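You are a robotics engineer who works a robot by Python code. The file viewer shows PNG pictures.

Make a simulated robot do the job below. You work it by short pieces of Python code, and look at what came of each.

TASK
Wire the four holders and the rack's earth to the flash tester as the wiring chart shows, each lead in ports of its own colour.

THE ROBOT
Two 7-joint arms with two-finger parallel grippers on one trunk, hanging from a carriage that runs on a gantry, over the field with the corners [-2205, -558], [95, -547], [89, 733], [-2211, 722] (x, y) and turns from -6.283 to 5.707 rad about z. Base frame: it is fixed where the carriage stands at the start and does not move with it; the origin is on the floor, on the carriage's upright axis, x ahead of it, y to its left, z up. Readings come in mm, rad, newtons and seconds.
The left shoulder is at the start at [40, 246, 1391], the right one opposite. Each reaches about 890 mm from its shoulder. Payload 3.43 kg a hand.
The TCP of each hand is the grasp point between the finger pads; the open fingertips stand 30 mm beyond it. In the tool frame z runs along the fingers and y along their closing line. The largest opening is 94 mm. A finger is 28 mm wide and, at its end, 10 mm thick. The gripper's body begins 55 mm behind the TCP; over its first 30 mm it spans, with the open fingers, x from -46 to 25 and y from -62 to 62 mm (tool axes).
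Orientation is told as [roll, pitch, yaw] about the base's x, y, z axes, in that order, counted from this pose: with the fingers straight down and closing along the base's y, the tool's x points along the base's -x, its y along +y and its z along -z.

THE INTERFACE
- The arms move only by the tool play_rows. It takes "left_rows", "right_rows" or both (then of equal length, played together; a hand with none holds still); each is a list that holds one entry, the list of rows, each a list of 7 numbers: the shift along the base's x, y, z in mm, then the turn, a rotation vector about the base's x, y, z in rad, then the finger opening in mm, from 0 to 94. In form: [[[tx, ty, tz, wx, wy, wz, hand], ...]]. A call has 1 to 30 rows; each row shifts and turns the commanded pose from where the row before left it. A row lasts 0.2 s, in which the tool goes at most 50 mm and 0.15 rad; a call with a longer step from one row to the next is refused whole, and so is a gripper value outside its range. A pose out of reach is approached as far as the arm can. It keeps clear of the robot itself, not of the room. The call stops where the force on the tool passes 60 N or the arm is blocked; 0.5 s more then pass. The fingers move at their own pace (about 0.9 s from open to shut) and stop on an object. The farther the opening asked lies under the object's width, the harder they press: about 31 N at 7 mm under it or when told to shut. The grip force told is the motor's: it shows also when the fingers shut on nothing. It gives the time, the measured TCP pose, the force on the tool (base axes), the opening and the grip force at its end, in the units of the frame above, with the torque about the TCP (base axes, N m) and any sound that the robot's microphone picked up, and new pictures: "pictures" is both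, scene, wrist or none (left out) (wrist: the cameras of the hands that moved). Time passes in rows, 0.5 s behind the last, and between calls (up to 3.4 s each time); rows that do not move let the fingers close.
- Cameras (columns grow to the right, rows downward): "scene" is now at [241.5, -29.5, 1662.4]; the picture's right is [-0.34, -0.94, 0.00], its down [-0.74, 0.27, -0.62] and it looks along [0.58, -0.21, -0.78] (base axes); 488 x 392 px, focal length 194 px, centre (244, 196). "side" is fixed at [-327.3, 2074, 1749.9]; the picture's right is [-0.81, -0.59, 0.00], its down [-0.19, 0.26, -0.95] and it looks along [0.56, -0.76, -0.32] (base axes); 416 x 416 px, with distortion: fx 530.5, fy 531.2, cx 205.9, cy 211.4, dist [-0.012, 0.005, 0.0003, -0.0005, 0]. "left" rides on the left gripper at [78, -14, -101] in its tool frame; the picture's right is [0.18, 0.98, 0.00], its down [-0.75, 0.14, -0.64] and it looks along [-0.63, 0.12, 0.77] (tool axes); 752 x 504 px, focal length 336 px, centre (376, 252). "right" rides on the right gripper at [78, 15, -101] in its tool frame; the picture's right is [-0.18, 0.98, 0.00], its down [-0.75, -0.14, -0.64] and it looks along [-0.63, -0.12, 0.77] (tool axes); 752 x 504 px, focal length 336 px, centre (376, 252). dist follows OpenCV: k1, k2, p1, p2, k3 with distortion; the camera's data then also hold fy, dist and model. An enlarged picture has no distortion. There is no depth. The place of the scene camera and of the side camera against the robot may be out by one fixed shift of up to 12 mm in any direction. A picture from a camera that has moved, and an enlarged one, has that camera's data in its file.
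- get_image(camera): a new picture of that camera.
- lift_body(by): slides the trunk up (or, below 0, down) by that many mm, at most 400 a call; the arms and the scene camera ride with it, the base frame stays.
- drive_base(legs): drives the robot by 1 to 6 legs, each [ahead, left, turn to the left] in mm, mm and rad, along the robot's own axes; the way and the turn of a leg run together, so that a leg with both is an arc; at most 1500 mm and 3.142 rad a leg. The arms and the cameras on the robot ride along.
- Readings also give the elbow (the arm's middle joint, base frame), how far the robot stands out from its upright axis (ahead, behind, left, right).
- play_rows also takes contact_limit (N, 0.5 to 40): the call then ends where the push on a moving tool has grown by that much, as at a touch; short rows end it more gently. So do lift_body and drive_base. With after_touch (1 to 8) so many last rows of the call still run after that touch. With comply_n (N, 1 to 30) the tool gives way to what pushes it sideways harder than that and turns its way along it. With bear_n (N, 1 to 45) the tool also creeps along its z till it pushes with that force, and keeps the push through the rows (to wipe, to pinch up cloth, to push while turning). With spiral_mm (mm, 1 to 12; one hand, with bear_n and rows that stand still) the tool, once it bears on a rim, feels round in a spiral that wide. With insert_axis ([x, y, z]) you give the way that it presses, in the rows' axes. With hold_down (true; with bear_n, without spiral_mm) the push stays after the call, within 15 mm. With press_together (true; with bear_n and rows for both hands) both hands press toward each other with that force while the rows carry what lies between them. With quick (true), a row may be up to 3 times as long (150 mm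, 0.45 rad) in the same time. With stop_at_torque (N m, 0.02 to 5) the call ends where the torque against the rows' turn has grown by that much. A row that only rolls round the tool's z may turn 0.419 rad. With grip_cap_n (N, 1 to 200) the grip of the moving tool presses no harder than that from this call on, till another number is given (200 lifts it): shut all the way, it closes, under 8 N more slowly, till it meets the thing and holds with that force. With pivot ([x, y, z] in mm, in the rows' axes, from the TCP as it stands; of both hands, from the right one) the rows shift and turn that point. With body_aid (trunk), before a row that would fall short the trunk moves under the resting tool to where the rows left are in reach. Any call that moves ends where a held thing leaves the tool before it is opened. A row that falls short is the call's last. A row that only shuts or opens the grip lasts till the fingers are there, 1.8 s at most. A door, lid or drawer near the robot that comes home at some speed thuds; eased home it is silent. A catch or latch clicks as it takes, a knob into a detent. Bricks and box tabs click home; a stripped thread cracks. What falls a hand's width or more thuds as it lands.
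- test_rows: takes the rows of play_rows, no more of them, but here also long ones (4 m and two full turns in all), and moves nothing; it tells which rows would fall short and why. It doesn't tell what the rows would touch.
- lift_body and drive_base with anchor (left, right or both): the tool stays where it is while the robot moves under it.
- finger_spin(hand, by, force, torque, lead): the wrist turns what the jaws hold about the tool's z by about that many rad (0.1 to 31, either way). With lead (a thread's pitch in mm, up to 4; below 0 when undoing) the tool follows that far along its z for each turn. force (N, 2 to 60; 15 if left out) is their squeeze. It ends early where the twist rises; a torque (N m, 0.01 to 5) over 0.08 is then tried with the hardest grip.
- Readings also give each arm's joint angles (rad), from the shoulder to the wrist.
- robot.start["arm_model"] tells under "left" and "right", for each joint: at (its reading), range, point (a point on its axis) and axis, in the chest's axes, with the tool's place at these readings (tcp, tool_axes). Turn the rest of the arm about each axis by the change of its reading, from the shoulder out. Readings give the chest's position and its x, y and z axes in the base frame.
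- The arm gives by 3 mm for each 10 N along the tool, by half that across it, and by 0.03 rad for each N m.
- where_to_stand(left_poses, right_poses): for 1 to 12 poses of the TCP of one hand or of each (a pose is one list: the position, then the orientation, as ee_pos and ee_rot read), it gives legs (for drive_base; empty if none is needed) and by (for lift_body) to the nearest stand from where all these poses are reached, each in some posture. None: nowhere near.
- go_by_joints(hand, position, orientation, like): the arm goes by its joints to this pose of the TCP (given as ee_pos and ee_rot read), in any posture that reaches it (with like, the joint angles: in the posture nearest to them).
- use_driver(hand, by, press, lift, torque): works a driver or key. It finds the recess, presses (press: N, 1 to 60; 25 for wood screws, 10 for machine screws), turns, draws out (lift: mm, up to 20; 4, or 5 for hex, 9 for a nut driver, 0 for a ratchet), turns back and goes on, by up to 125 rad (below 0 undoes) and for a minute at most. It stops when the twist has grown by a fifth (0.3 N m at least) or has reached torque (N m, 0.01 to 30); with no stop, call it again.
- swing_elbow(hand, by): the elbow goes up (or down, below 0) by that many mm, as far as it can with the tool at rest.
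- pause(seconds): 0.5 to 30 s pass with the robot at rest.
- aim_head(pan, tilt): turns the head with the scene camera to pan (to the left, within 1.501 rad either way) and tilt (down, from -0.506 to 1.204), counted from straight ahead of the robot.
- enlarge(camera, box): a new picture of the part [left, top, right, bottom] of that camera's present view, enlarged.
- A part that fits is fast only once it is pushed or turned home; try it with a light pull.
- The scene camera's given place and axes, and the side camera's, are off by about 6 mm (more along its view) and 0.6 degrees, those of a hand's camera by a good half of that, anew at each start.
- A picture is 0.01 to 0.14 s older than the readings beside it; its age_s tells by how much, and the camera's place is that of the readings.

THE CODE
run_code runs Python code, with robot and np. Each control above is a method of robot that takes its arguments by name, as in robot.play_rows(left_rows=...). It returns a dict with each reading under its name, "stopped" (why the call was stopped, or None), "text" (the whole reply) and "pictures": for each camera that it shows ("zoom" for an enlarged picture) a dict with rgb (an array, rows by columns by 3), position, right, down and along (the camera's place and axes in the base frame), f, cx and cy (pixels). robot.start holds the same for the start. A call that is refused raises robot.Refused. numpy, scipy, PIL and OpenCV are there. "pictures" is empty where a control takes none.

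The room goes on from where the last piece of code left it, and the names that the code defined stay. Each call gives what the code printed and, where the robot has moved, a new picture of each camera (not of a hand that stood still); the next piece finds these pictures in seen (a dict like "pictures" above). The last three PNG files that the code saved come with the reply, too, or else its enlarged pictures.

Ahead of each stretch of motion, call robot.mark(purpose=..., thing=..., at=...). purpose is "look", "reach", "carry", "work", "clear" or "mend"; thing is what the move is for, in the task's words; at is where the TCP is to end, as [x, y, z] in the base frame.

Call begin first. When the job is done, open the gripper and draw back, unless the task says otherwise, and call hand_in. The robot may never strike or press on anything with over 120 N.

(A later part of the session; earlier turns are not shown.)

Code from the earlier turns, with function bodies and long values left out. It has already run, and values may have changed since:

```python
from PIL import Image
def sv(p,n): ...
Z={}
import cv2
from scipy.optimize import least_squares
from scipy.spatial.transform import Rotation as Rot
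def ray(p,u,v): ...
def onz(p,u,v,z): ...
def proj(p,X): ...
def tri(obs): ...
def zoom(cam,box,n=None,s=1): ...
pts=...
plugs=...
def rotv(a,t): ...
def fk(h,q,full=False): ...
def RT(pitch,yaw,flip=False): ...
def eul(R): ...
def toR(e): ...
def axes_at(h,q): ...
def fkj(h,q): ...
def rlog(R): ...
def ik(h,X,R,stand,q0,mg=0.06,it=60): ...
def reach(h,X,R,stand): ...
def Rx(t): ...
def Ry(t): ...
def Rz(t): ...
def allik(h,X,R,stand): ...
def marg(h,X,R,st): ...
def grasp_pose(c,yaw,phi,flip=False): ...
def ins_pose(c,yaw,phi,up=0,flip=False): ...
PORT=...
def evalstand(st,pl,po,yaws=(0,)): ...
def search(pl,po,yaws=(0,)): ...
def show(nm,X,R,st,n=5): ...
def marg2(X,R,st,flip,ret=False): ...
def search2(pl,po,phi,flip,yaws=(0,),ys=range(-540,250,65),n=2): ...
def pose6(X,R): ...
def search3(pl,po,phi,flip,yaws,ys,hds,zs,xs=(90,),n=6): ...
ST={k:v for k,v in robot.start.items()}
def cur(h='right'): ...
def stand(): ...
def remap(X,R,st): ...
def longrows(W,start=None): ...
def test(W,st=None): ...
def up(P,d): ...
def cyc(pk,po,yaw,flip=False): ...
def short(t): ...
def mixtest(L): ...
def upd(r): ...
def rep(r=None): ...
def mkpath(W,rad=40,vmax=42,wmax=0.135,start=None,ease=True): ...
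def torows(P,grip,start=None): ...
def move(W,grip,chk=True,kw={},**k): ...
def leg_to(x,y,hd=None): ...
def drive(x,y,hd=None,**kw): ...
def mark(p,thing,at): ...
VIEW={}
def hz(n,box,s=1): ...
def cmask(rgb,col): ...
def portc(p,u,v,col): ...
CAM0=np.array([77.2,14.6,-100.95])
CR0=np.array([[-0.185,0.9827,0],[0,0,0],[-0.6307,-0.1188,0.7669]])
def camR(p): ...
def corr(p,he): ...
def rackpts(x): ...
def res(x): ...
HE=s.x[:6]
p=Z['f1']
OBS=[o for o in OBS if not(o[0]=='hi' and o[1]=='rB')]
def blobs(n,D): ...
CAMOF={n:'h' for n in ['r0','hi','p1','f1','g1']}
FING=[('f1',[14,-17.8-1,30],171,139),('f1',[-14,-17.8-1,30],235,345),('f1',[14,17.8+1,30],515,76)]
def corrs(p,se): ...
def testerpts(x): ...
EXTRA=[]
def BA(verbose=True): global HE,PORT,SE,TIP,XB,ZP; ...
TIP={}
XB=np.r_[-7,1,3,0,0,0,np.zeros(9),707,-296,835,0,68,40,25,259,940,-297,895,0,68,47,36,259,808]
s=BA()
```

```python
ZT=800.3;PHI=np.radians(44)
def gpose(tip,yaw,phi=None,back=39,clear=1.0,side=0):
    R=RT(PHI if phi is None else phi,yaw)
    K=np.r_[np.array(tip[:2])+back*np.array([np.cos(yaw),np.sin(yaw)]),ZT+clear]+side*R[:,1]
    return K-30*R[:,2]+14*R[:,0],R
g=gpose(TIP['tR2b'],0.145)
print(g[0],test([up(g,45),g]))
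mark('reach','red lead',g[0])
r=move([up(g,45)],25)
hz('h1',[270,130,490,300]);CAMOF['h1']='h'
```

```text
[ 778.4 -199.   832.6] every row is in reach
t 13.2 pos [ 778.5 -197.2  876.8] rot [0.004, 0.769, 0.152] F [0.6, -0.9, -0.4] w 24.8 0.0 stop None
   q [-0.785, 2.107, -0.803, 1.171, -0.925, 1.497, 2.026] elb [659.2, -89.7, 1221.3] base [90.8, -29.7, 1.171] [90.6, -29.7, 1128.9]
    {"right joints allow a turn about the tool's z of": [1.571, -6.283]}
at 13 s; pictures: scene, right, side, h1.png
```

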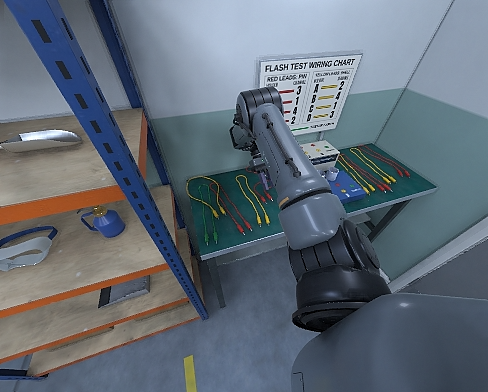

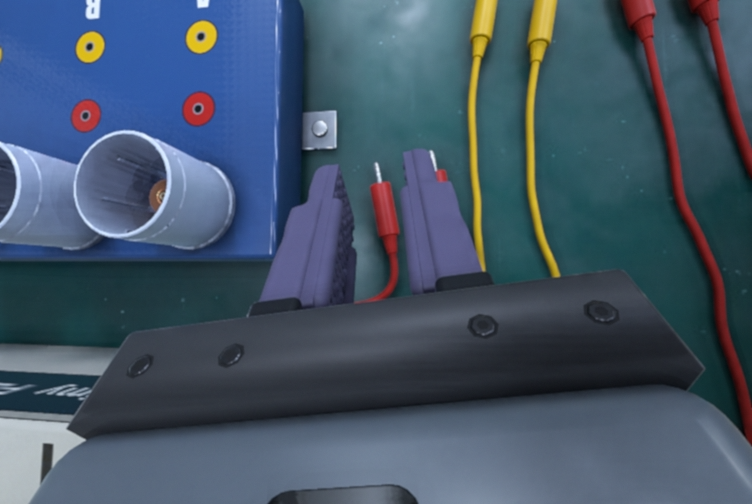

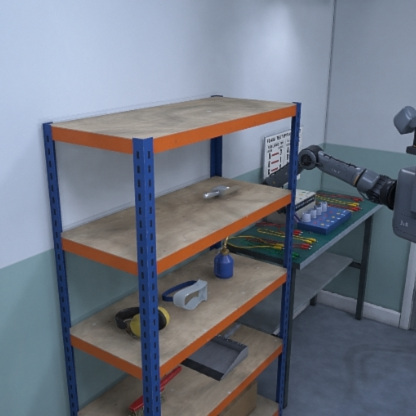

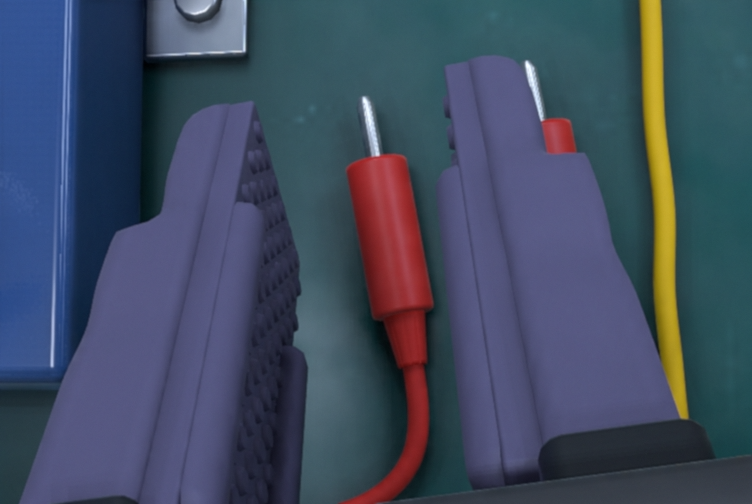

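```python
hz('p2',[40,0,260,147]);CAMOF['p2']='h'
sc=752/220
blobs('p2',dict(yA=((201-40)*sc,37*sc),yB=((90-40)*sc,47*sc),rA=((199-40)*sc,108*sc),rB=((86-40)*sc,116*sc)))
OBS+= [('h1','tR2b',365,96),('h1','tR2a',527,60)]
FING+=[('h1',[14,-12.4-1,30],252,100),('h1',[14,12.4+1,30],446,65)]
s=BA()
p=corr(Z['h1'],HE)
def plugfit(p,pts,z=None):
    return [onz(p,u,v,z or ZP) for u,v in pts]
a=plugfit(p,[(365,96),(347,166),(407,158),(372,317),(434,309),(414,364)])
print(np.array(a));f=(a[1]+a[2])/2;b=(a[3]+a[4])/2
print('pin',np.linalg.norm(f-a[0]),'body',np.linalg.norm(b-f),'dia',np.linalg.norm(a[1]-a[2]),'yaw',np.arctan2(*(b-a[0])[1::-1]))
q=corrs(Z['t0'],SE)
print('tester top corners',[onz(q,u,v,XB[25]) for u,v in [(36,163),(79,263),(451,162),(386,77)]])
print('bottom',onz(q,82,334,ZT))
q=corr(seen['right'],HE);print('holder A rim',[onz(q,u,v,885) for u,v in [(74,185),(171,185)]],'rack edge',onz(q,273,258,835),onz(q,280,20,835))
```

```text
hand [-8.6, -2.0, 7.9, 2.8, -1.0, -1.4] +- [0.6, 0.6, 1.0, 1.2, 1.1, 1.3]
scene [3.8, -0.5, 3.6, -4.3, -5.6, -18.1, -1.3, -2.9, -0.8] +- [5.2, 4.5, 4.5, 2.4, 1.6, 1.6, 4.8, 5.1, 4.1]
rack [707.5, -299.2, 831.2, 12.8, 67.9, 39.9, 24.8, 259.7] +- [0.6, 0.6, 0.9, 2.3, 0.1, 0.2, 0.4, 0.5]
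tester [936.5, -295.9, 894.7, 12.8, 67.9, 45.9, 33.9, 259.8] +- [5.6, 2.3, 6.1, 3.3, 0.5, 0.6, 0.8, 2.1]
zplug [802.8] +- [1.1]
rms {'L': 0.33, 'f1': 0.21, 'g1': 0.49, 'h1': 1.1, 'hi': 0.64, 'k0': 0.23, 'p1': 0.77, 'p2': 1.5, 'r0': 0.43, 'sc1': 0.34, 't0': 0.17} rest [-0.7 -0.1 -0.4  1.   1.  -0.1 -0.4  0.3  0.7  0.2]
[[ 729.2 -207.9  802.8]
 [ 742.8 -211.1  802.8]
 [ 741.5 -199.6  802.8]
 [ 772.1 -205.8  802.8]
 [ 770.5 -194.   802.8]
 [ 781.  -197.7  802.8]]
pin 13.237371158401471 body 29.670612853514005 dia 11.670751433104446 yaw 0.18642619708522312
tester top corners [array([ 959. , -250.6,  894.7]), array([ 842.1, -249.4,  894.7]), array([ 847.2, -588.7,  894.7]), array([ 961.7, -586.4,  894.7])]
bottom [ 840.3 -252.3  800.3]
holder A rim [array([ 762.3, -307.6,  885. ]), array([ 763. , -269.1,  885. ])] rack edge [ 786.  -253.5  835. ] [ 665.1 -254.2  835. ]
at 13 s; pictures: p2.png
```

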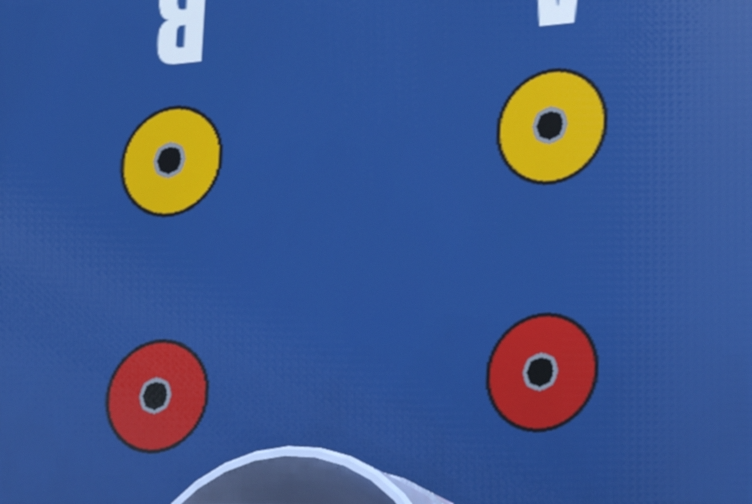

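```python
for n in ['r0','hi','p1','h1']:
    X,R=VIEW[n];p=Z[n];T=camR(p)@CR0;print(n,np.round(p['position']-T@CAM0-X,2).tolist(),np.round(Rot.from_matrix(T@R.T).as_rotvec()*1000,1).tolist())
def pkey(n): return tuple(np.round(Z[n]['position'],1))
def nud(p,d,piv=None):
    C=Rot.from_rotvec(d[3:]/1000).as_matrix();q=dict(p)
    q.update(position=p['position']+d[:3],right=C@p['right'],down=C@p['down'],along=C@p['along']);return q
def BA(verbose=True):
    global HE,SE,PORT,ZP,TIP,XB,NU
    tn=sorted({o[1] for o in OBS if o[1][0]=='t'})
    vn=sorted({o[0] for o in OBS});ks=sorted({pkey(n) for n in vn});ki={n:ks.index(pkey(n)) for n in vn}
    x0=np.r_[XB,np.concatenate([TIP[k][:2] if k in TIP else onz(Z[[o for o in OBS if o[1]==k][0][0]],*[o for o in OBS if o[1]==k][0][2:4],808)[:2] for k in tn]),np.zeros(6*len(ks))]
    n0=32+2*len(tn)
    byv={n:[o for o in OBS if o[0]==n] for n in vn}
    UV={n:np.array([o[2:4] for o in byv[n]],float) for n in vn};S0={n:np.array([0.4 if o[1][0]=='t' else 0.15 for o in byv[n]]) for n in vn}
    def un(x):
        D=rackpts(x[15:23]);D.update(testerpts(x[23:31]))
        for i,k in enumerate(tn): D[k]=np.r_[x[32+2*i:34+2*i],x[31]]
        return x[:6],x[6:15],D
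    def f(x):
        he,se,D=un(x);r=[];nu=x[n0:].reshape(-1,6)
        for n in vn:
            p=nud(corr(Z[n],he) if CAMOF[n]=='h' else corrs(Z[n],se),nu[ki[n]])
            X=np.array([D[o[1]] for o in byv[n]]);d=np.linalg.norm(X-p['position'],axis=1);sg=np.hypot(S0[n],0.4*d/p['f'])
            r.append(((proj(p,X)-UV[n])*(d/p['f']/sg)[:,None]).ravel())
        for n,t,u,v in FING:
            p=Z[n];T=camR(p)@CR0;X=p['position']-T@CAM0;r.append((proj(corr(p,he),X+T@t)-[u,v])*150/p['f']/1.0)
        for g in EXTRA: r.append(np.array(g(he,D,x[31])))
        return np.r_[np.concatenate(r),he[:3]/4,he[3:]/5,se[:3]/6,se[3:6]/8,se[6:]/6,(x[19]-x[27])/0.3,(x[18]-x[26])/10,(nu/[.6,.6,.6,2,2,2]).ravel()]
    s=least_squares(f,x0,loss='soft_l1',max_nfev=25);HE,SE,D=un(s.x);XB=s.x[:32];ZP=s.x[31];NU={n:s.x[n0:].reshape(-1,6)[ki[n]] for n in vn}
    PORT={k:v for k,v in D.items() if k[0]!='t'};TIP={k:v for k,v in D.items() if k[0]=='t'}
    if verbose:
        sd=np.sqrt(np.diag(np.linalg.inv(s.jac.T@s.jac)))
        for nm,a,b in (('hand',0,6),('scene',6,15),('rack',15,23),('tester',23,31),('zplug',31,32)): print(nm,np.round(s.x[a:b],1).tolist(),'+-',np.round(sd[a:b],1).tolist())
        i=0;o={}
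        for n in vn: m=2*len(byv[n]);o[n]=round(float(np.sqrt(np.mean(s.fun[i:i+m]**2))),2);i+=m
        print('rms',o,'rest',s.fun[i:-17-6*len(ks)])
        print('nuis',{n:np.round(NU[n],1).tolist() for n in {ki[n]:n for n in vn}.values()})
    return s
s=BA()
```

```text
r0 [-0.14, -0.34, -0.07] [-0.8, -1.6, -0.5]
hi [0.32, -0.77, -0.16] [0.2, 0.3, 1.1]
p1 [-0.23, 1.15, 0.13] [0.5, 1.3, -1.3]
h1 [0.28, -0.31, -0.8] [1.9, 0.5, -0.9]
hand [-5.9, -1.4, 1.9, -1.1, -1.8, 4.2] +- [1.0, 0.5, 1.8, 2.3, 1.9, 2.5]
scene [1.9, -0.7, -0.8, -0.9, -2.0, -11.5, -0.9, -1.4, 1.8] +- [4.8, 4.7, 4.5, 4.0, 3.7, 3.5, 4.5, 4.6, 4.6]
rack [708.0, -299.2, 836.1, 5.5, 68.2, 40.1, 25.1, 260.5] +- [0.8, 0.7, 1.8, 3.3, 0.2, 0.1, 0.3, 0.7]
tester [937.5, -297.6, 900.4, 5.4, 68.2, 46.1, 34.1, 260.6] +- [3.7, 1.8, 4.2, 4.3, 0.3, 0.5, 0.7, 1.4]
zplug [807.6] +- [1.9]
rms {'L': 0.4, 'f1': 0.19, 'g1': 0.26, 'h1': 0.26, 'hi': 0.3, 'k0': 0.22, 'p1': 0.21, 'p2': 0.16, 'r0': 0.16, 'sc1': 0.31, 't0': 0.19} rest [ 0.1 -0.2  0.1 -0.1 -0.2 -0.1  0.1  0.2 -0.2  0.2]
nuis {'t0': [-0.1, 0.0, -0.0, -0.1, 0.8, 0.2], 'p1': [0.0, -0.1, -1.0, 0.3, -0.1, 0.8], 'p2': [-0.1, 0.2, 0.4, -0.6, 1.0, 0.3], 'hi': [0.1, 0.0, 0.1, 0.6, -0.6, -2.2], 'r0': [-0.0, -0.0, 0.1, -0.3, -0.4, -0.3], 'sc1': [0.1, -0.0, 0.0, -0.1, -0.7, 0.2]}
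at 13 s; pictures: none, as the robot has not moved
```

```python
ZT=801.3
p=corr(Z['h1'],HE)
a=plugfit(p,[(365,96),(347,166),(407,158),(372,317),(434,309),(414,364)]);f=(a[1]+a[2])/2;b=(a[3]+a[4])/2
pyaw=np.arctan2(*(b-a[0])[1::-1]);print('pin',np.linalg.norm(f-a[0]),'body',np.linalg.norm(b-f),'dia',np.linalg.norm(a[1]-a[2]),'yaw',pyaw,f)
def gpose(face,pyaw,yaw=None,phi=None,back=24,clear=0.8,side=0):
    R=RT(PHI if phi is None else phi,pyaw if yaw is None else yaw)
    K=np.r_[np.array(face[:2])+back*np.array([np.cos(pyaw),np.sin(pyaw)]),ZT+clear]+side*R[:,1]
    return K-30*R[:,2]+14*R[:,0],R
g=gpose(f,pyaw,0.31,clear=0,side=-0.7)
mark('reach','red lead',g[0])
P=mkpath([up(g,22),up(g,5)],rad=8,vmax=6)+[up(g,z) for z in np.arange(4,-5,-0.8)]
rows=torows(P,23);print(len(rows),robot.test_rows(right_rows=[rows])['text'])
r=upd(robot.play_rows(right_rows=[rows],contact_limit=3));rep(r)
def toolpose(p=None):
    X,R=cur()
    if p is None: return X,R
    T=camR(p)@CR0;return (X+p['position']-T@CAM0)/2,Rot.from_matrix([R,T]).mean().as_matrix()
p=hz('h2',[270,100,490,270]);X,R=toolpose(p);print('corner',X+R@[-14,0,30])
```

```text
pin 13.334925641572452 body 29.894392199327882 dia 11.76095774899808 yaw 0.17962033607786676 [ 744.  -204.4  807.6]
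20 every row is in reach
t 17.3 pos [ 778.8 -198.5  831.3] rot [-0.001, 0.769, 0.31] F [0.1, 0.0, 1.0] w 22.5 0.1 stop stopped in row 18 (right hand): the force on the tool changed by as much as was asked; the commanded pose now lies on the row's line, as far along as the tool got
   q [-0.927, 2.08, -0.661, 1.171, -0.85, 1.367, 2.026] elb [665.3, -81.1, 1198.7] base [90.8, -29.7, 1.171] [90.6, -29.8, 1128.8]
    {"right joints allow a turn about the tool's z of": [1.396, -6.283], 'stopped in row 18 (right hand)': "the force on the tool changed by as much as was asked; the commanded pose now lies on the row's line, as far along as the tool got"}
corner [ 768.8 -201.4  800.4]
at 17 s; pictures: scene, right, side, h2.png
```

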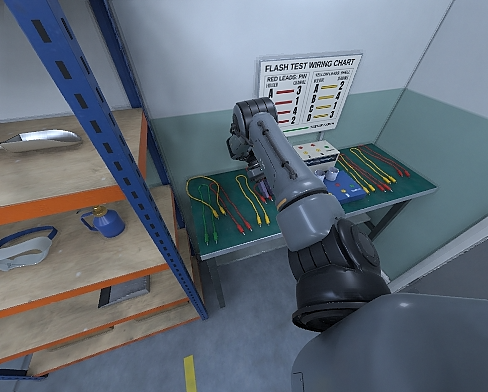

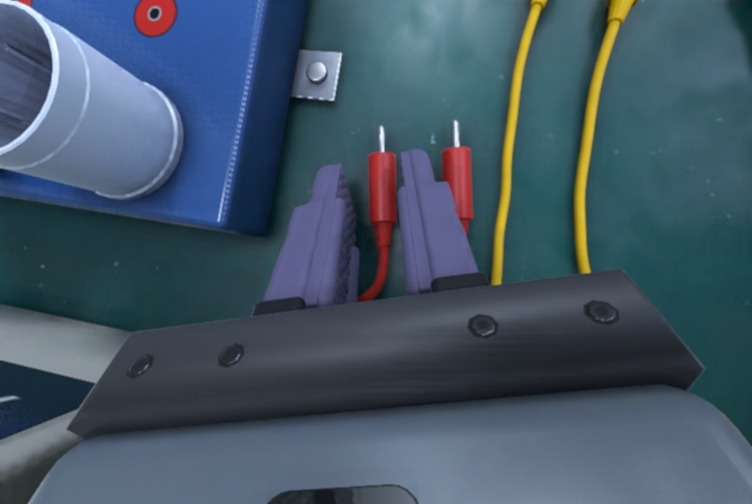

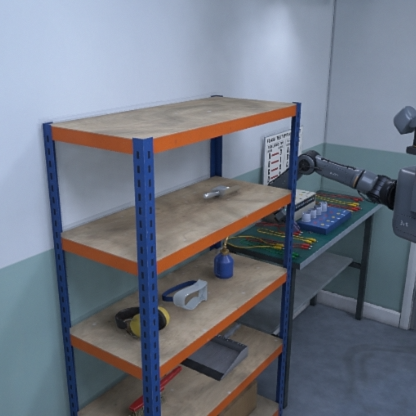

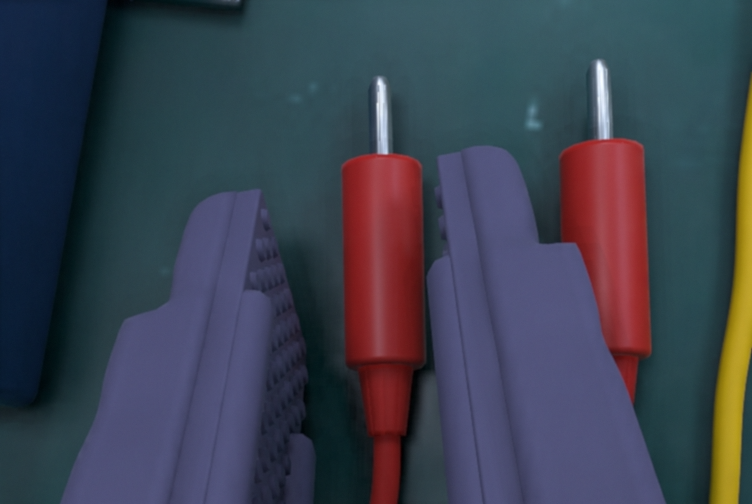

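```python
ZT=800.6
mark('reach','red lead',cur()[0]+[0,0,0.6])
r=upd(robot.play_rows(right_rows=[[[0,0,0.6,0,0,0,0],[0,0,0,0,0,0,0],[0,0,0,0,0,0,0]]]));rep(r)
p=hz('h3',[300,110,450,260]);X,R=toolpose(p);print('corner',X+R@[-14,0,30])
```

```text
t 18.5 pos [ 779.1 -198.4  831.2] rot [-0.001, 0.769, 0.308] F [1.1, 0.5, -0.3] w 10.0 31.4 stop None
   q [-0.923, 2.08, -0.665, 1.171, -0.85, 1.365, 2.025] elb [666.1, -82.8, 1197.8] base [90.8, -29.7, 1.171] [90.6, -29.8, 1128.9]
    {'left_mean force': [0.21, -0.57, 0.37], 'right_mean force': [-0.24, -0.48, 0.21], "right joints allow a turn about the tool's z of": [1.396, -6.283]}
corner [ 768.3 -202.   799.8]
at 19 s; pictures: scene, right, side, h3.png
```

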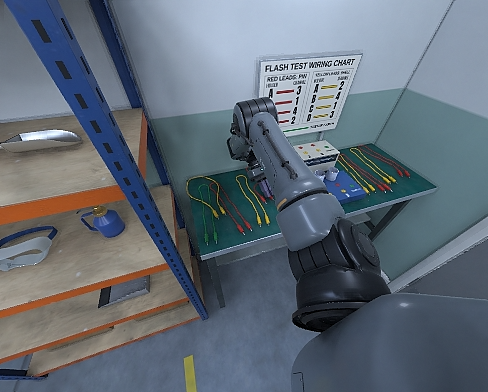

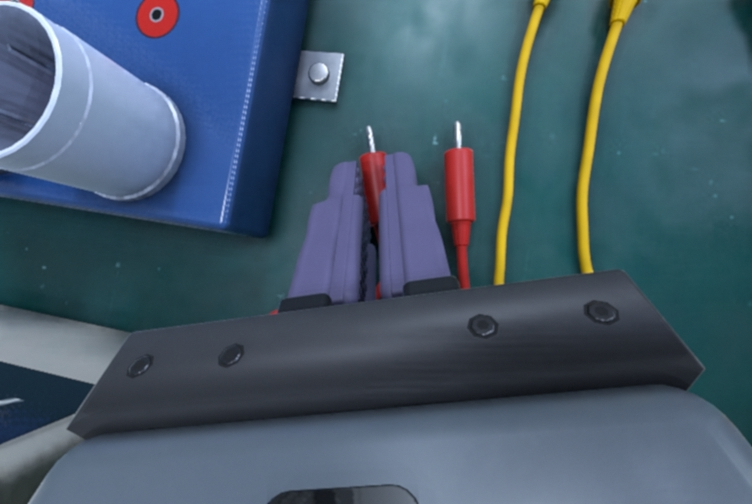

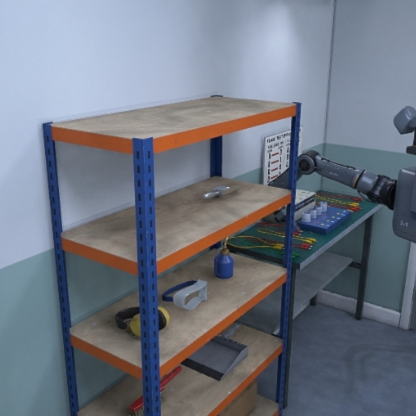

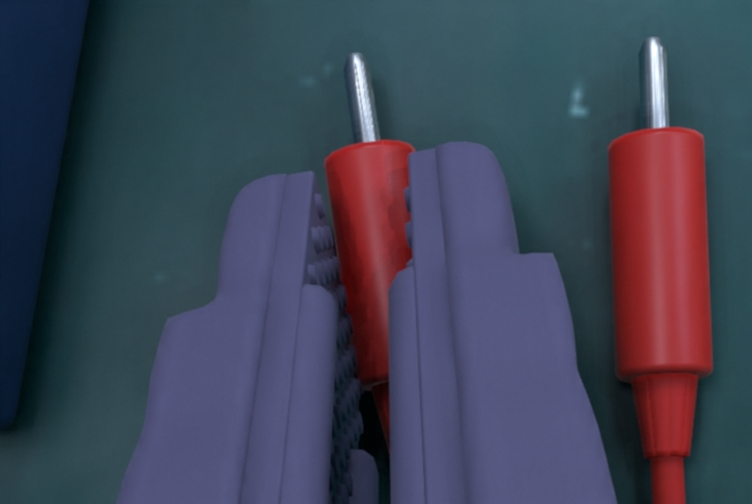

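```python
def toolray(p,u,v):
    q=corr(p,HE);T=camR(p)@CR0;X=p['position']-T@CAM0;o,d=ray(q,u,v);return T.T@(o-X),T.T@d
AXT=RT(PHI,0).T@np.array([-1.,0,0]) # pin direction in tool axes
UPT=RT(PHI,0).T@np.array([0,0,1.])  # what was up at the grasp
def inhand(p,u,v,h=6.0):
    o,d=toolray(p,u,v);K=np.array([-14,0,30.]);t=(h-(o-K)@UPT)/(d@UPT);return o+t*d
tipT=inhand(Z['h3'],357,53);print(tipT,inhand(Z['h3'],369.5,156),(tipT-[-14,0,30])@AXT)
def ipose(port,yaw,h,tip=None):
    R=RT(PHI-np.pi/2,yaw);return np.array(port)+[0,0,h]-R@(tipT if tip is None else tip),R
X,R=cur();hov=ipose(PORT['r1'],0,18)
W=[(X+[0,0,60],R),(np.array([820,-225,965.]),RT(0.25,0.2)),up(hov,35),hov]
print(hov[0],test(W+[ipose(PORT['r1'],0,-14)]))
mark('carry','red lead',ipose(PORT['r1'],0,-13)[0])
r=move(W,0,rad=35)
hz('i1',[300,30,450,180]);hz('i1w',[100,0,500,268])
```

```text
[18.9  0.2 53.4] [ 8.7 -0.  43.6] 39.96800792990261
[ 912.2 -297.9  969.1] every row is in reach
t 22.0 pos [ 911.8 -297.4  970.1] rot [0.011, -0.801, -0.007] F [-1.1, -0.2, -1.0] w 10.0 31.5 stop None
   q [0.942, 2.482, -1.588, 1.759, -0.394, -0.075, 2.241] elb [468.6, -362.9, 1275.5] base [90.8, -29.7, 1.171] [90.6, -29.7, 1129.4]
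    {"right joints allow a turn about the tool's z of": [1.396, -6.283]}
at 22 s; pictures: scene, right, side, i1.png, i1w.png
```

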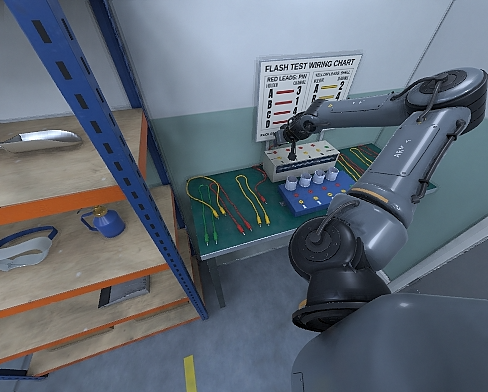

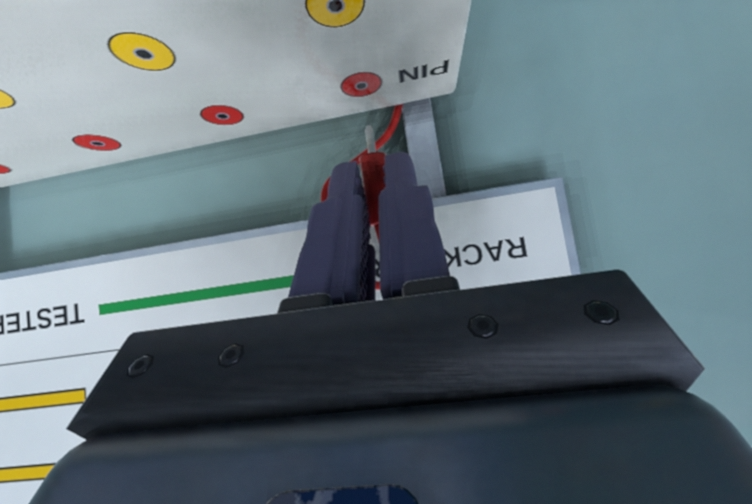

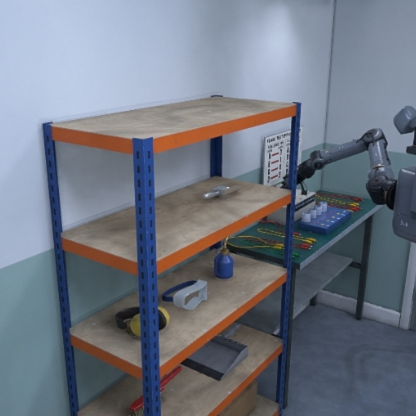

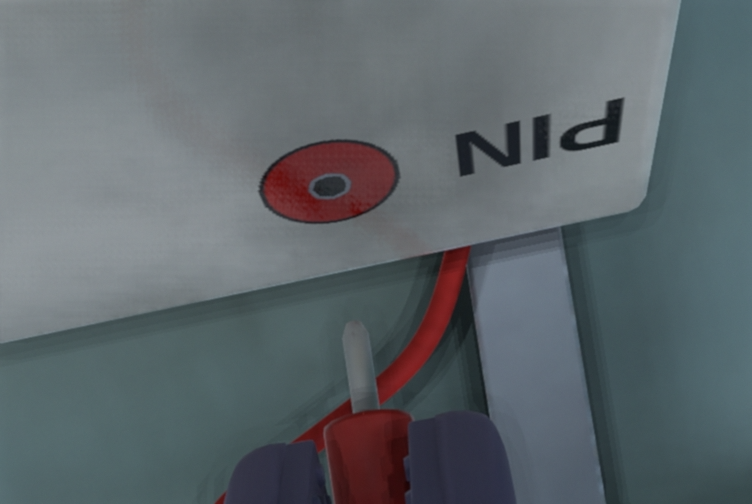

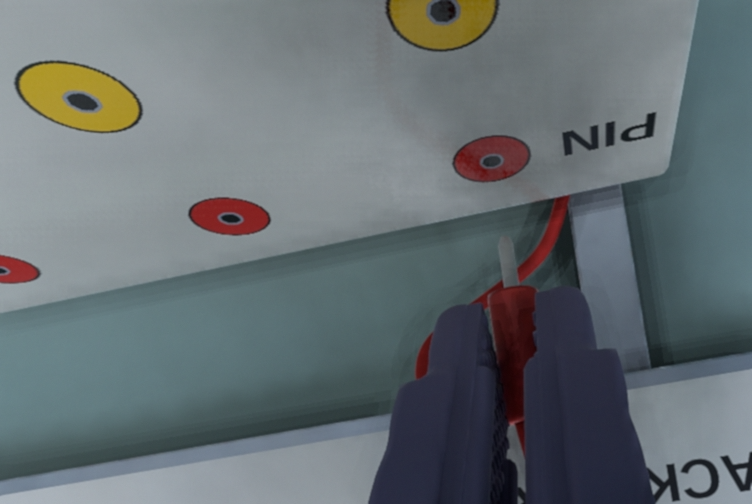

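```python
def holec(p,u,v,r=14):
    g=p['rgb'].astype(float).max(2);u0,v0=int(u),int(v)
    sub=g[max(0,v0-r):v0+r+1,max(0,u0-r):u0+r+1];oy,ox=max(0,v0-r),max(0,u0-r)
    c=np.median(g[v0-1:v0+2,u0-1:u0+2]);th=(c+np.percentile(sub,70))/2
    n,l=cv2.connectedComponents((sub<th).astype(np.uint8),connectivity=4);m=l==l[v0-oy,u0-ox]
    yy,xx=np.nonzero(m);return np.array([xx.mean()+ox+.5,yy.mean()+oy+.5]),len(xx)
CAMOF['i1']=CAMOF['i1w']='h'
for n,k,a,rr in [('i1','r1',(330,187),28),('i1w','y1',(443,11),20),('i1w','y2',(83,102),22),('i1w','r2',(230,218),15)]:
    c,m=holec(Z[n],*a,rr);print(k,c,m);OBS.append((n,k,*c))
zoom('scene',[255,120,335,185],'sc2',2);CAMOF['sc2']='s'
s=BA()
```

```text
r1 [329.7 186.6] 501
y1 [443.6  10.9] 474
y2 [ 82.7 102. ] 377
r2 [230.8 218.9] 120
hand [-6.6, -1.7, 3.4, -2.3, -1.8, 5.6] +- [0.5, 0.5, 0.7, 1.8, 1.7, 1.8]
scene [1.9, -0.2, 0.4, -0.5, -1.2, -9.5, -0.9, -1.4, 0.6] +- [4.7, 4.5, 4.3, 3.8, 3.5, 2.6, 4.5, 4.6, 4.3]
rack [707.4, -299.5, 835.0, 3.3, 68.0, 40.0, 25.1, 260.0] +- [0.6, 0.6, 0.9, 2.2, 0.1, 0.1, 0.3, 0.6]
tester [936.9, -298.7, 898.9, 3.0, 68.1, 46.1, 34.1, 260.2] +- [0.9, 0.6, 0.8, 2.8, 0.2, 0.3, 0.6, 0.7]
zplug [806.7] +- [1.1]
rms {'L': 0.41, 'f1': 0.18, 'g1': 0.27, 'h1': 0.29, 'hi': 0.32, 'i1': 0.08, 'i1w': 0.22, 'k0': 0.21, 'p1': 0.21, 'p2': 0.15, 'r0': 0.21, 'sc1': 0.31, 't0': 0.2} rest [-0.1 -0.1  0.1  0.2  0.1 -0.2 -0.   0.3 -0.   0.2]
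nuis {'t0': [-0.1, 0.0, -0.1, 0.1, 1.0, 0.2], 'p1': [0.1, -0.3, -0.8, 0.2, -0.2, 0.6], 'p2': [-0.1, -0.1, 0.5, -1.0, 1.0, 0.4], 'hi': [0.1, -0.0, -0.1, 0.3, -0.8, -2.5], 'i1': [0.1, 0.3, 0.2, 0.2, -0.4, 0.4], 'i1w': [0.1, 0.1, -0.1, -0.0, -0.2, 0.2], 'r0': [-0.3, 0.0, 0.1, -0.3, 0.6, -0.0], 'sc1': [0.1, -0.0, 0.1, -0.2, -0.9, 0.2]}
at 26 s; pictures: sc2.png
```

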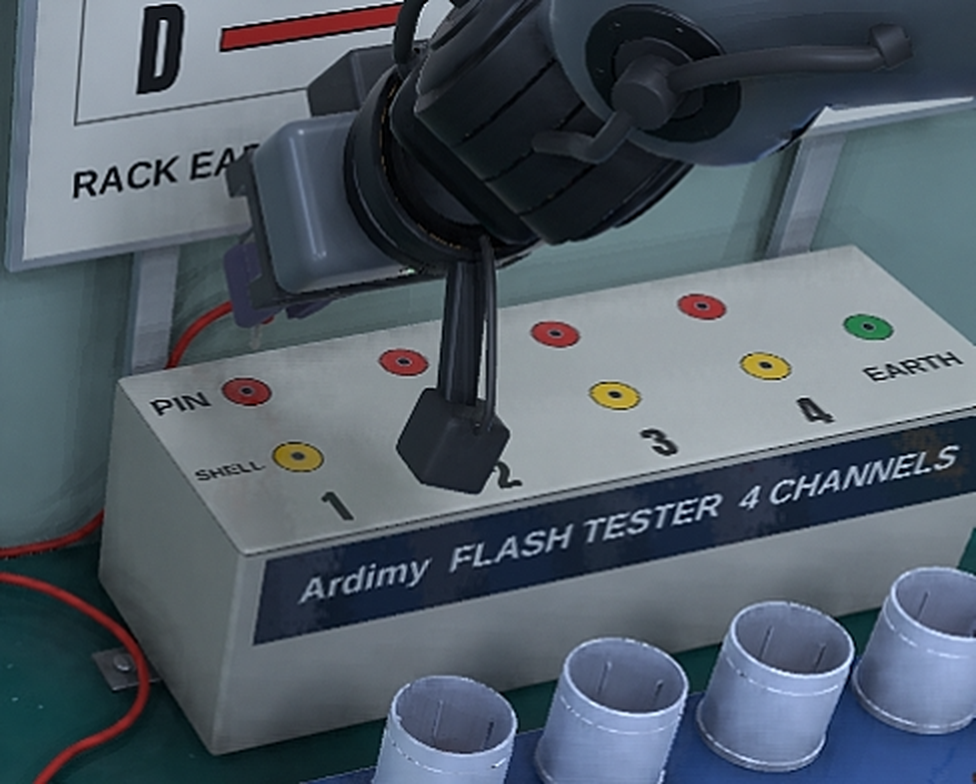

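```python
blobs('sc2',{k:(u/2,v/2) for k,(u,v) in dict(r1=(246,391),r2=(403,361),r3=(555,334),r4=(701,306),y1=(298,457),y3=(615,395),y4=(765,366),gT=(868,327)).items()})
EXTRA.append(lambda he,D,zp:[(zp-6-800.4)/0.5])
s=BA()
tipT=inhand(Z['h3'],357,53);print(tipT)
p=Z['i1'];T=camR(p)@CR0;X=p['position']-T@CAM0
nu=NU['i1'];C=Rot.from_rotvec(nu[3:]/1000).as_matrix();tipW=p['position']+nu[:3]+C@(X+T@tipT-p['position'])
print('tip',tipW,'port',PORT['r1'],'d',PORT['r1']-tipW)
q=nud(corrs(Z['sc2'],SE),NU['sc2']);print('tip in scene',proj(q,tipW)*2)
Image.fromarray(Z['sc2']['rgb'][140:215,90:165]).resize((900,900),Image.BICUBIC).save('tmp.png');print((proj(q,tipW)-[90,140])*12)
```

```text
hand [-6.6, -1.7, 3.4, -2.3, -1.8, 5.6] +- [0.5, 0.5, 0.7, 1.8, 1.7, 1.8]
scene [1.8, 0.1, 0.3, -0.6, -0.9, -9.7, -0.7, -1.3, 0.6] +- [4.6, 4.4, 4.3, 3.3, 3.0, 2.2, 4.4, 4.5, 4.2]
rack [707.4, -299.6, 834.9, 3.3, 68.1, 40.0, 25.1, 260.1] +- [0.6, 0.6, 0.6, 2.2, 0.1, 0.1, 0.3, 0.5]
tester [936.9, -298.6, 898.9, 3.3, 68.1, 46.1, 34.2, 260.2] +- [0.9, 0.6, 0.8, 2.7, 0.2, 0.2, 0.5, 0.7]
zplug [806.5] +- [0.5]
rms {'L': 0.41, 'f1': 0.18, 'g1': 0.26, 'h1': 0.26, 'hi': 0.32, 'i1': 0.09, 'i1w': 0.21, 'k0': 0.22, 'p1': 0.21, 'p2': 0.16, 'r0': 0.21, 'sc1': 0.31, 'sc2': 0.22, 't0': 0.2} rest [-0.1 -0.1  0.1  0.2  0.1 -0.2 -0.   0.3 -0.   0.2  0.1]
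nuis {'t0': [-0.1, 0.0, -0.0, -0.0, 0.8, 0.1], 'p1': [0.1, -0.3, -0.9, 0.2, -0.3, 0.5], 'p2': [-0.1, -0.1, 0.4, -1.0, 0.9, 0.4], 'hi': [0.1, -0.0, -0.1, 0.3, -0.8, -2.5], 'i1': [0.1, 0.3, 0.1, 0.2, -0.3, 0.4], 'i1w': [0.0, 0.1, -0.2, -0.1, -0.2, 0.3], 'r0': [-0.3, 0.0, 0.1, -0.3, 0.7, -0.1], 'sc1': [0.1, -0.0, 0.1, -0.3, -1.0, 0.1], 'sc2': [0.0, 0.0, -0.0, 0.2, 0.3, 0.1]}
[18.8  0.2 53.3]
tip [ 935.9 -297.6  918.7] port [ 936.9 -298.6  898.9] d [  1.   -1.  -19.8]
tip in scene [251.8 349.4]
[430.9 416.6]
at 26 s; pictures: tmp.png
```

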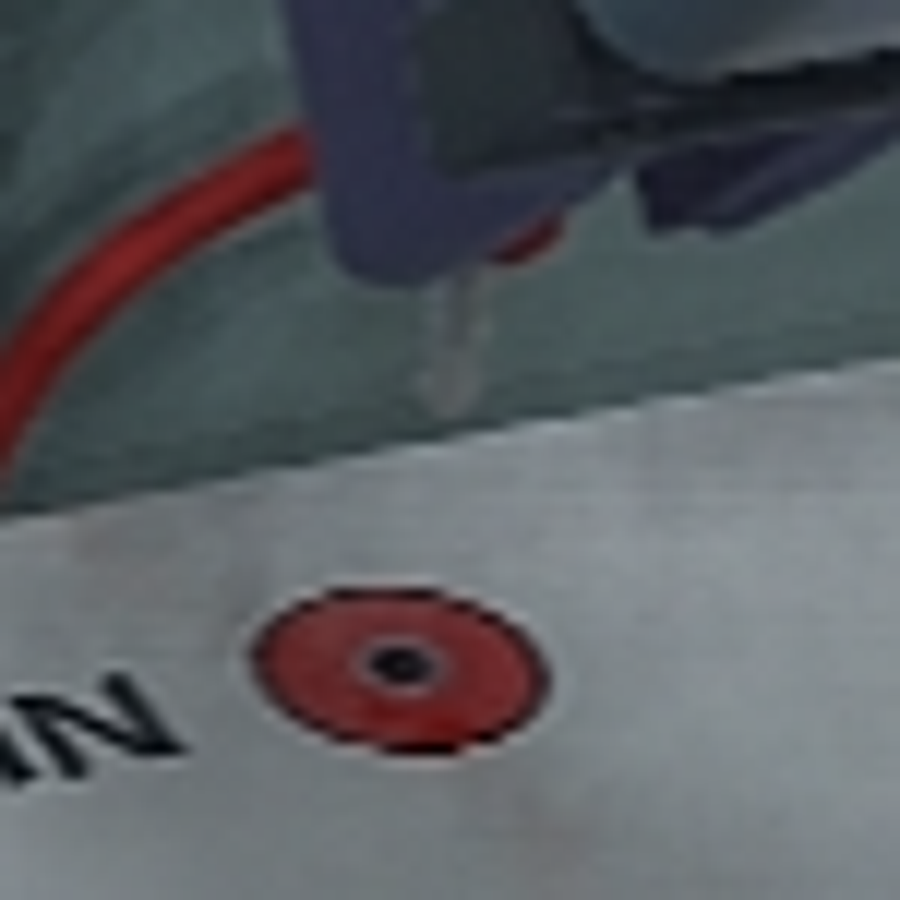

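```python
X,R=cur();Rt=RT(PHI-np.pi/2,0)
d=PORT['r1']-tipW+[0.5,0.4,0]
tip0=X+R@tipT;tgt=tip0+d
def ip(h): return tgt+[0,0,h]-Rt@tipT,Rt
P=[ip(h) for h in (15,10,6,3,1.5,0,-1.5,-3,-4.5,-6,-7.5,-9,-10.5,-12,-13.5,-15,-16.5)]
mark('work','red lead',ip(-13.5)[0])
r=upd(robot.play_rows(right_rows=[torows(P,0)],contact_limit=8));rep(r)
X,R=cur();print('tip-port',X+R@tipT-tgt,ST['right_wrist_torque'])
p=hz('i2',[300,70,450,220]);zoom('scene',[255,120,335,185],'sc3',2)
```

```text
t 29.6 pos [ 913.3 -297.3  940.6] rot [-0.004, -0.816, -0.005] F [1.3, -0.2, -0.1] w 10.0 31.4 stop stopped in row 16 (right hand): the force on the tool changed by as much as was asked; the commanded pose now lies on the row's line, as far along as the tool got
   q [0.962, 2.442, -1.662, 1.759, -0.332, -0.143, 2.231] elb [477.5, -363.4, 1262.1] base [90.8, -29.7, 1.171] [90.9, -29.9, 1128.8]
    {"right joints allow a turn about the tool's z of": [1.571, -6.283], 'stopped in row 16 (right hand)': "the force on the tool changed by as much as was asked; the commanded pose now lies on the row's line, as far along as the tool got"}
tip-port [ 0.8 -0.1 -9.3] [-0.03, -0.06, -0.04]
at 30 s; pictures: scene, right, side, i2.png, sc3.png
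```

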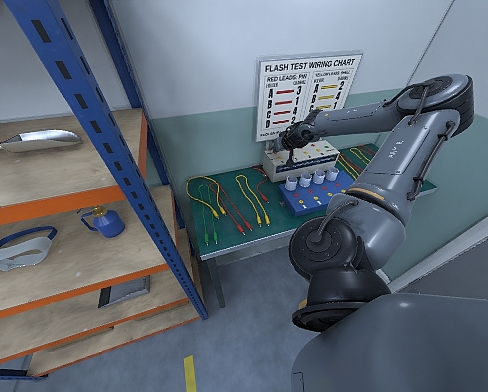

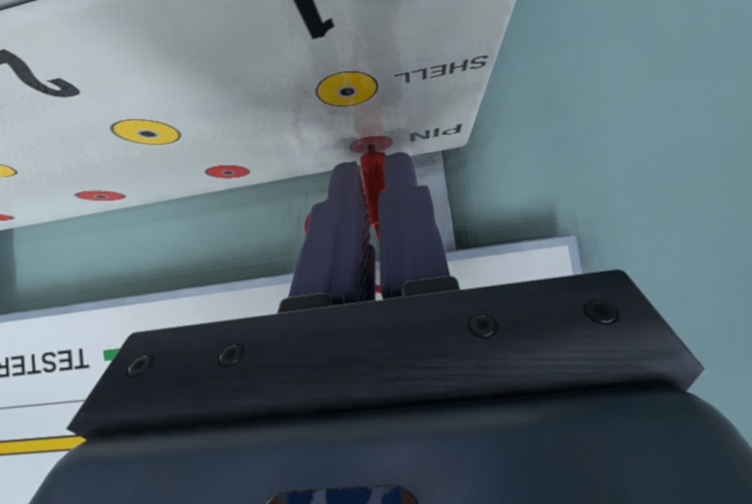

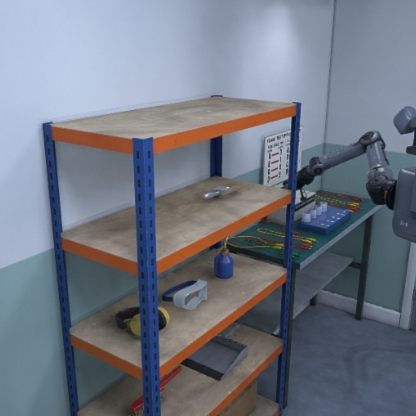

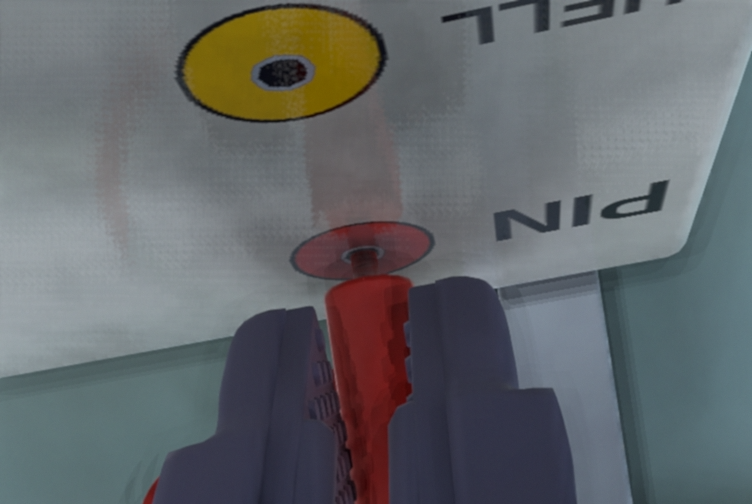

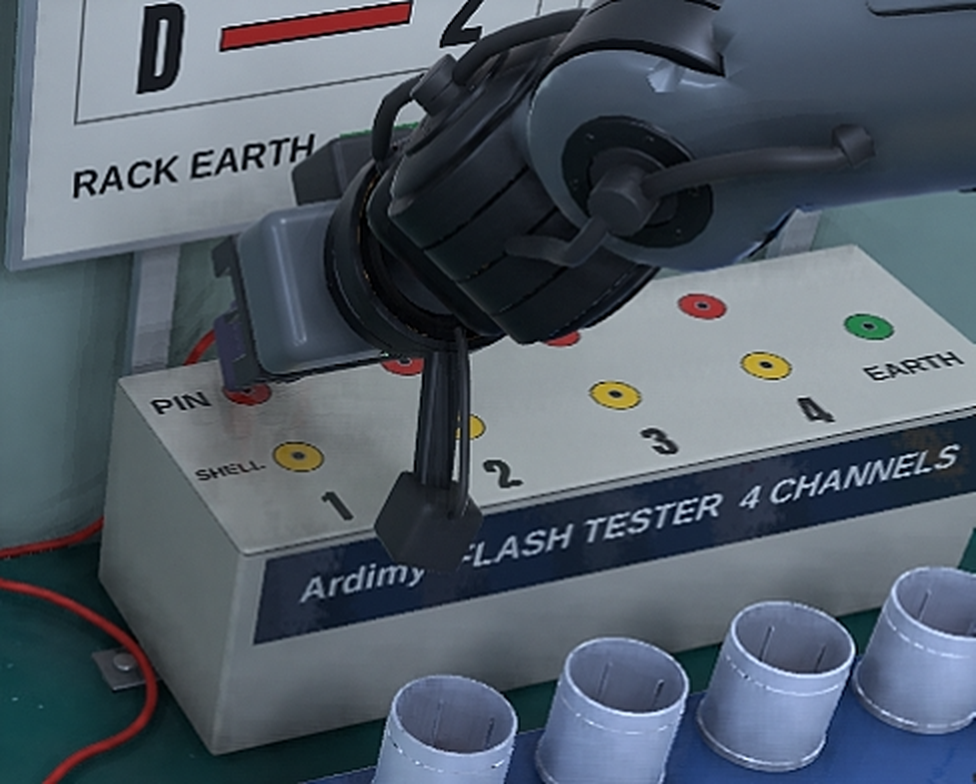

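```python
mark('work','red lead',ip(-14)[0])
r=upd(robot.play_rows(right_rows=[[[0,0,-1.5,0,0,0,0]]*10],contact_limit=22));rep(r)
X,R=cur();print('tip-port',X+R@tipT-tgt,ST['right_wrist_torque']);print(r['text'][:300])
p=hz('i3',[320,110,420,190])
```

```text
t 32.3 pos [ 913.  -298.   935.7] rot [-0.004, -0.816, -0.005] F [1.6, -0.9, 1.8] w 10.0 30.7 stop stopped in row 10 (right hand): the force on the tool changed by as much as was asked; the commanded pose now lies on the row's line, as far along as the tool got
   q [0.97, 2.436, -1.676, 1.759, -0.323, -0.15, 2.225] elb [481.4, -363.2, 1261.7] base [90.9, -29.7, 1.171] [91.1, -30.0, 1128.8]
    {"right joints allow a turn about the tool's z of": [1.571, -6.283], 'heard': 'snap', 'stopped in row 10 (right hand)': "the force on the tool changed by as much as was asked; the commanded pose now lies on the row's line, as far along as the tool got"}
tip-port [  0.5  -0.8 -14.2] [0.05, -0.14, -0.01]
clock: 32.3
left_ee_pos: [-66.4, 499.2, 899.6]
left_ee_rot: [0.001, -0.001, 1.176]
left_contact_force: [-0.8, 0.2, 0.4]
left_wrist_torque: [-0.01, 0.0, 0.01]
left_gripper_width: 94.1
left_gripper_force: 0.0
left_joint angles: [-0.749, 2.22, 0.599, 2.04, -1.129, 0.293, 2.522]
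left_elbow: [-295.4, 355
at 32 s; pictures: scene, right, side, i3.png
```

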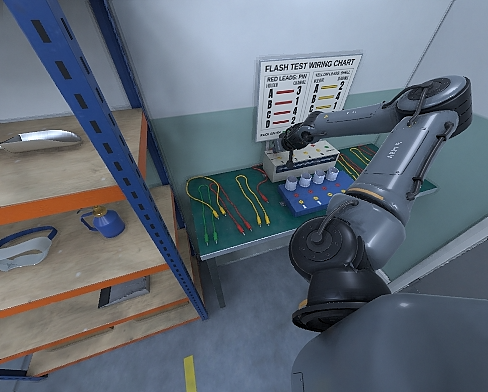

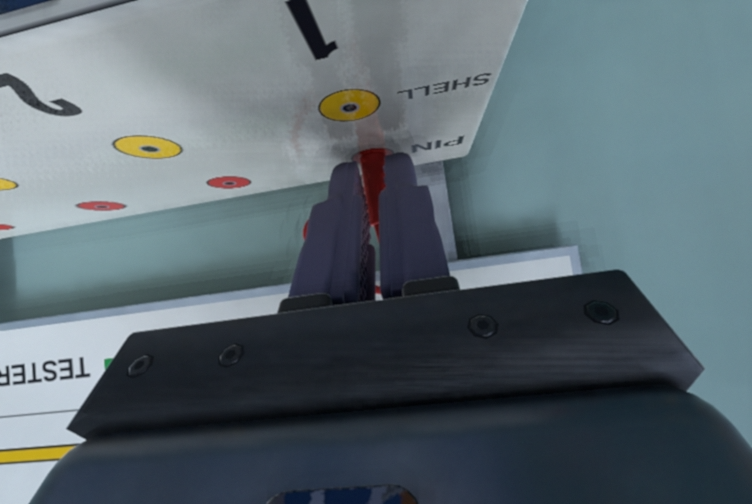

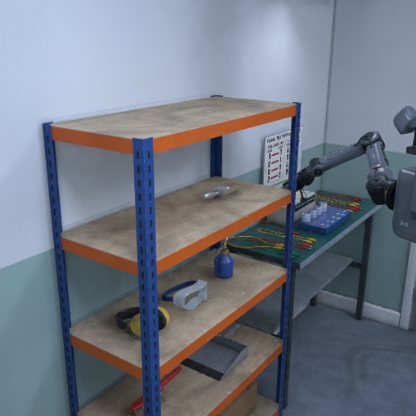

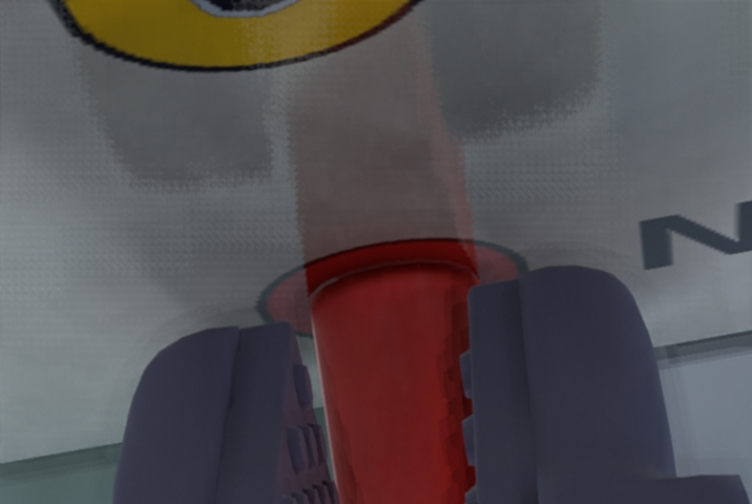

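```python
SEAT={'r1':(cur()[0]+cur()[1]@tipT)}
zoom('scene',[225,150,305,215],'sc4',2)
q=corrs(Z['sc4'],SE);print(proj(q,TIP['tR2a'])*2)
```

```text
[507.9 647.3]
at 32 s; pictures: sc4.png
```

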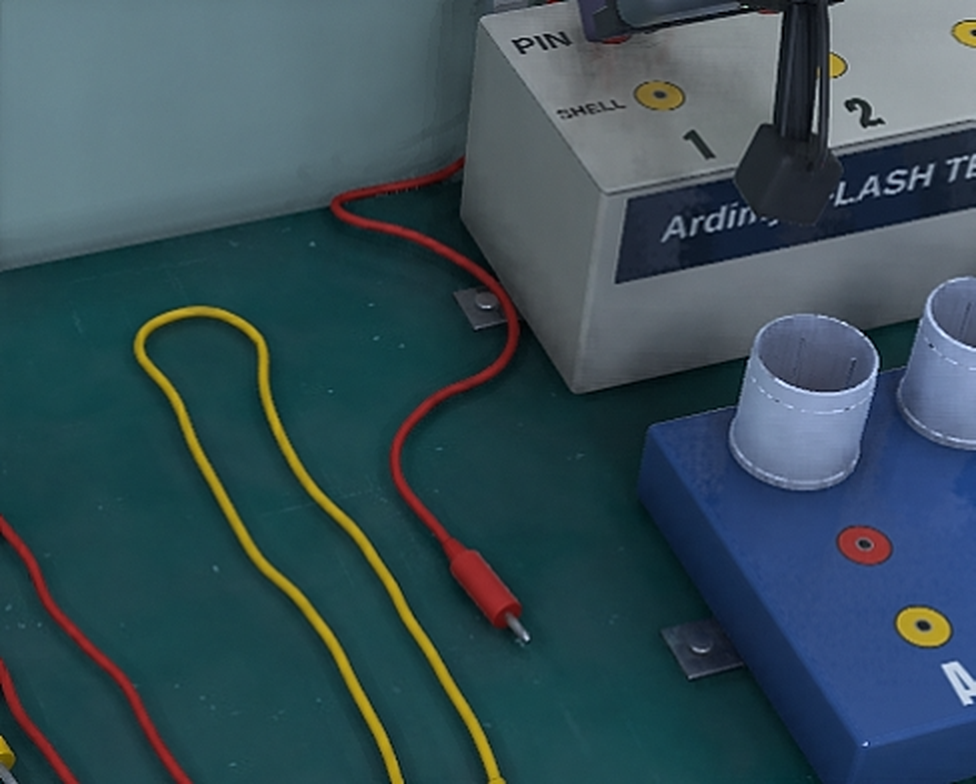

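```python
ZT=800.4
def scplug(n,tip,tail,s=2):
    q=corrs(Z[n],SE);A=onz(q,tip[0]/s,tip[1]/s,ZP);B=onz(q,tail[0]/s,tail[1]/s,ZP);y=np.arctan2(*(B-A)[1::-1])
    return A+13.5*np.array([np.cos(y),np.sin(y),0]),y
f,pyaw=scplug('sc4',(527,642),(460,555));print(f,pyaw)
def release(w=28,thing='red lead'):
    X,R=cur();mark('clear',thing,X)
    return upd(robot.play_rows(right_rows=[[[0,0,0,0,0,0,w]]]))
g=gpose(f,pyaw,max(pyaw,0.15))
X,R=cur()
W=[(X-45*R[:,2]+[0,0,15],R),(np.array([810,-225,975.]),RT(0.1,0.1)),up(g,90),up(g,30)]
print(test(W+[g]))
release();mark('reach','red lead',g[0])
r=move(W,28,rad=30)
hz('h4',[270,100,490,270])
```

```text
[ 737.6 -181.6  806.5] 0.13846992952586307
every row is in reach
t 36.9 pos [ 772.  -176.8  862.8] rot [0.008, 0.769, 0.158] F [-0.2, 0.1, 0.3] w 28.0 0.1 stop None
   q [-0.826, 2.08, -0.674, 1.162, -1.068, 1.447, 1.963] elb [660.5, -87.0, 1214.4] base [90.8, -29.7, 1.171] [89.8, -29.7, 1130.8]
    {"right joints allow a turn about the tool's z of": [1.396, -6.283]}
at 37 s; pictures: scene, right, side, h4.png
```

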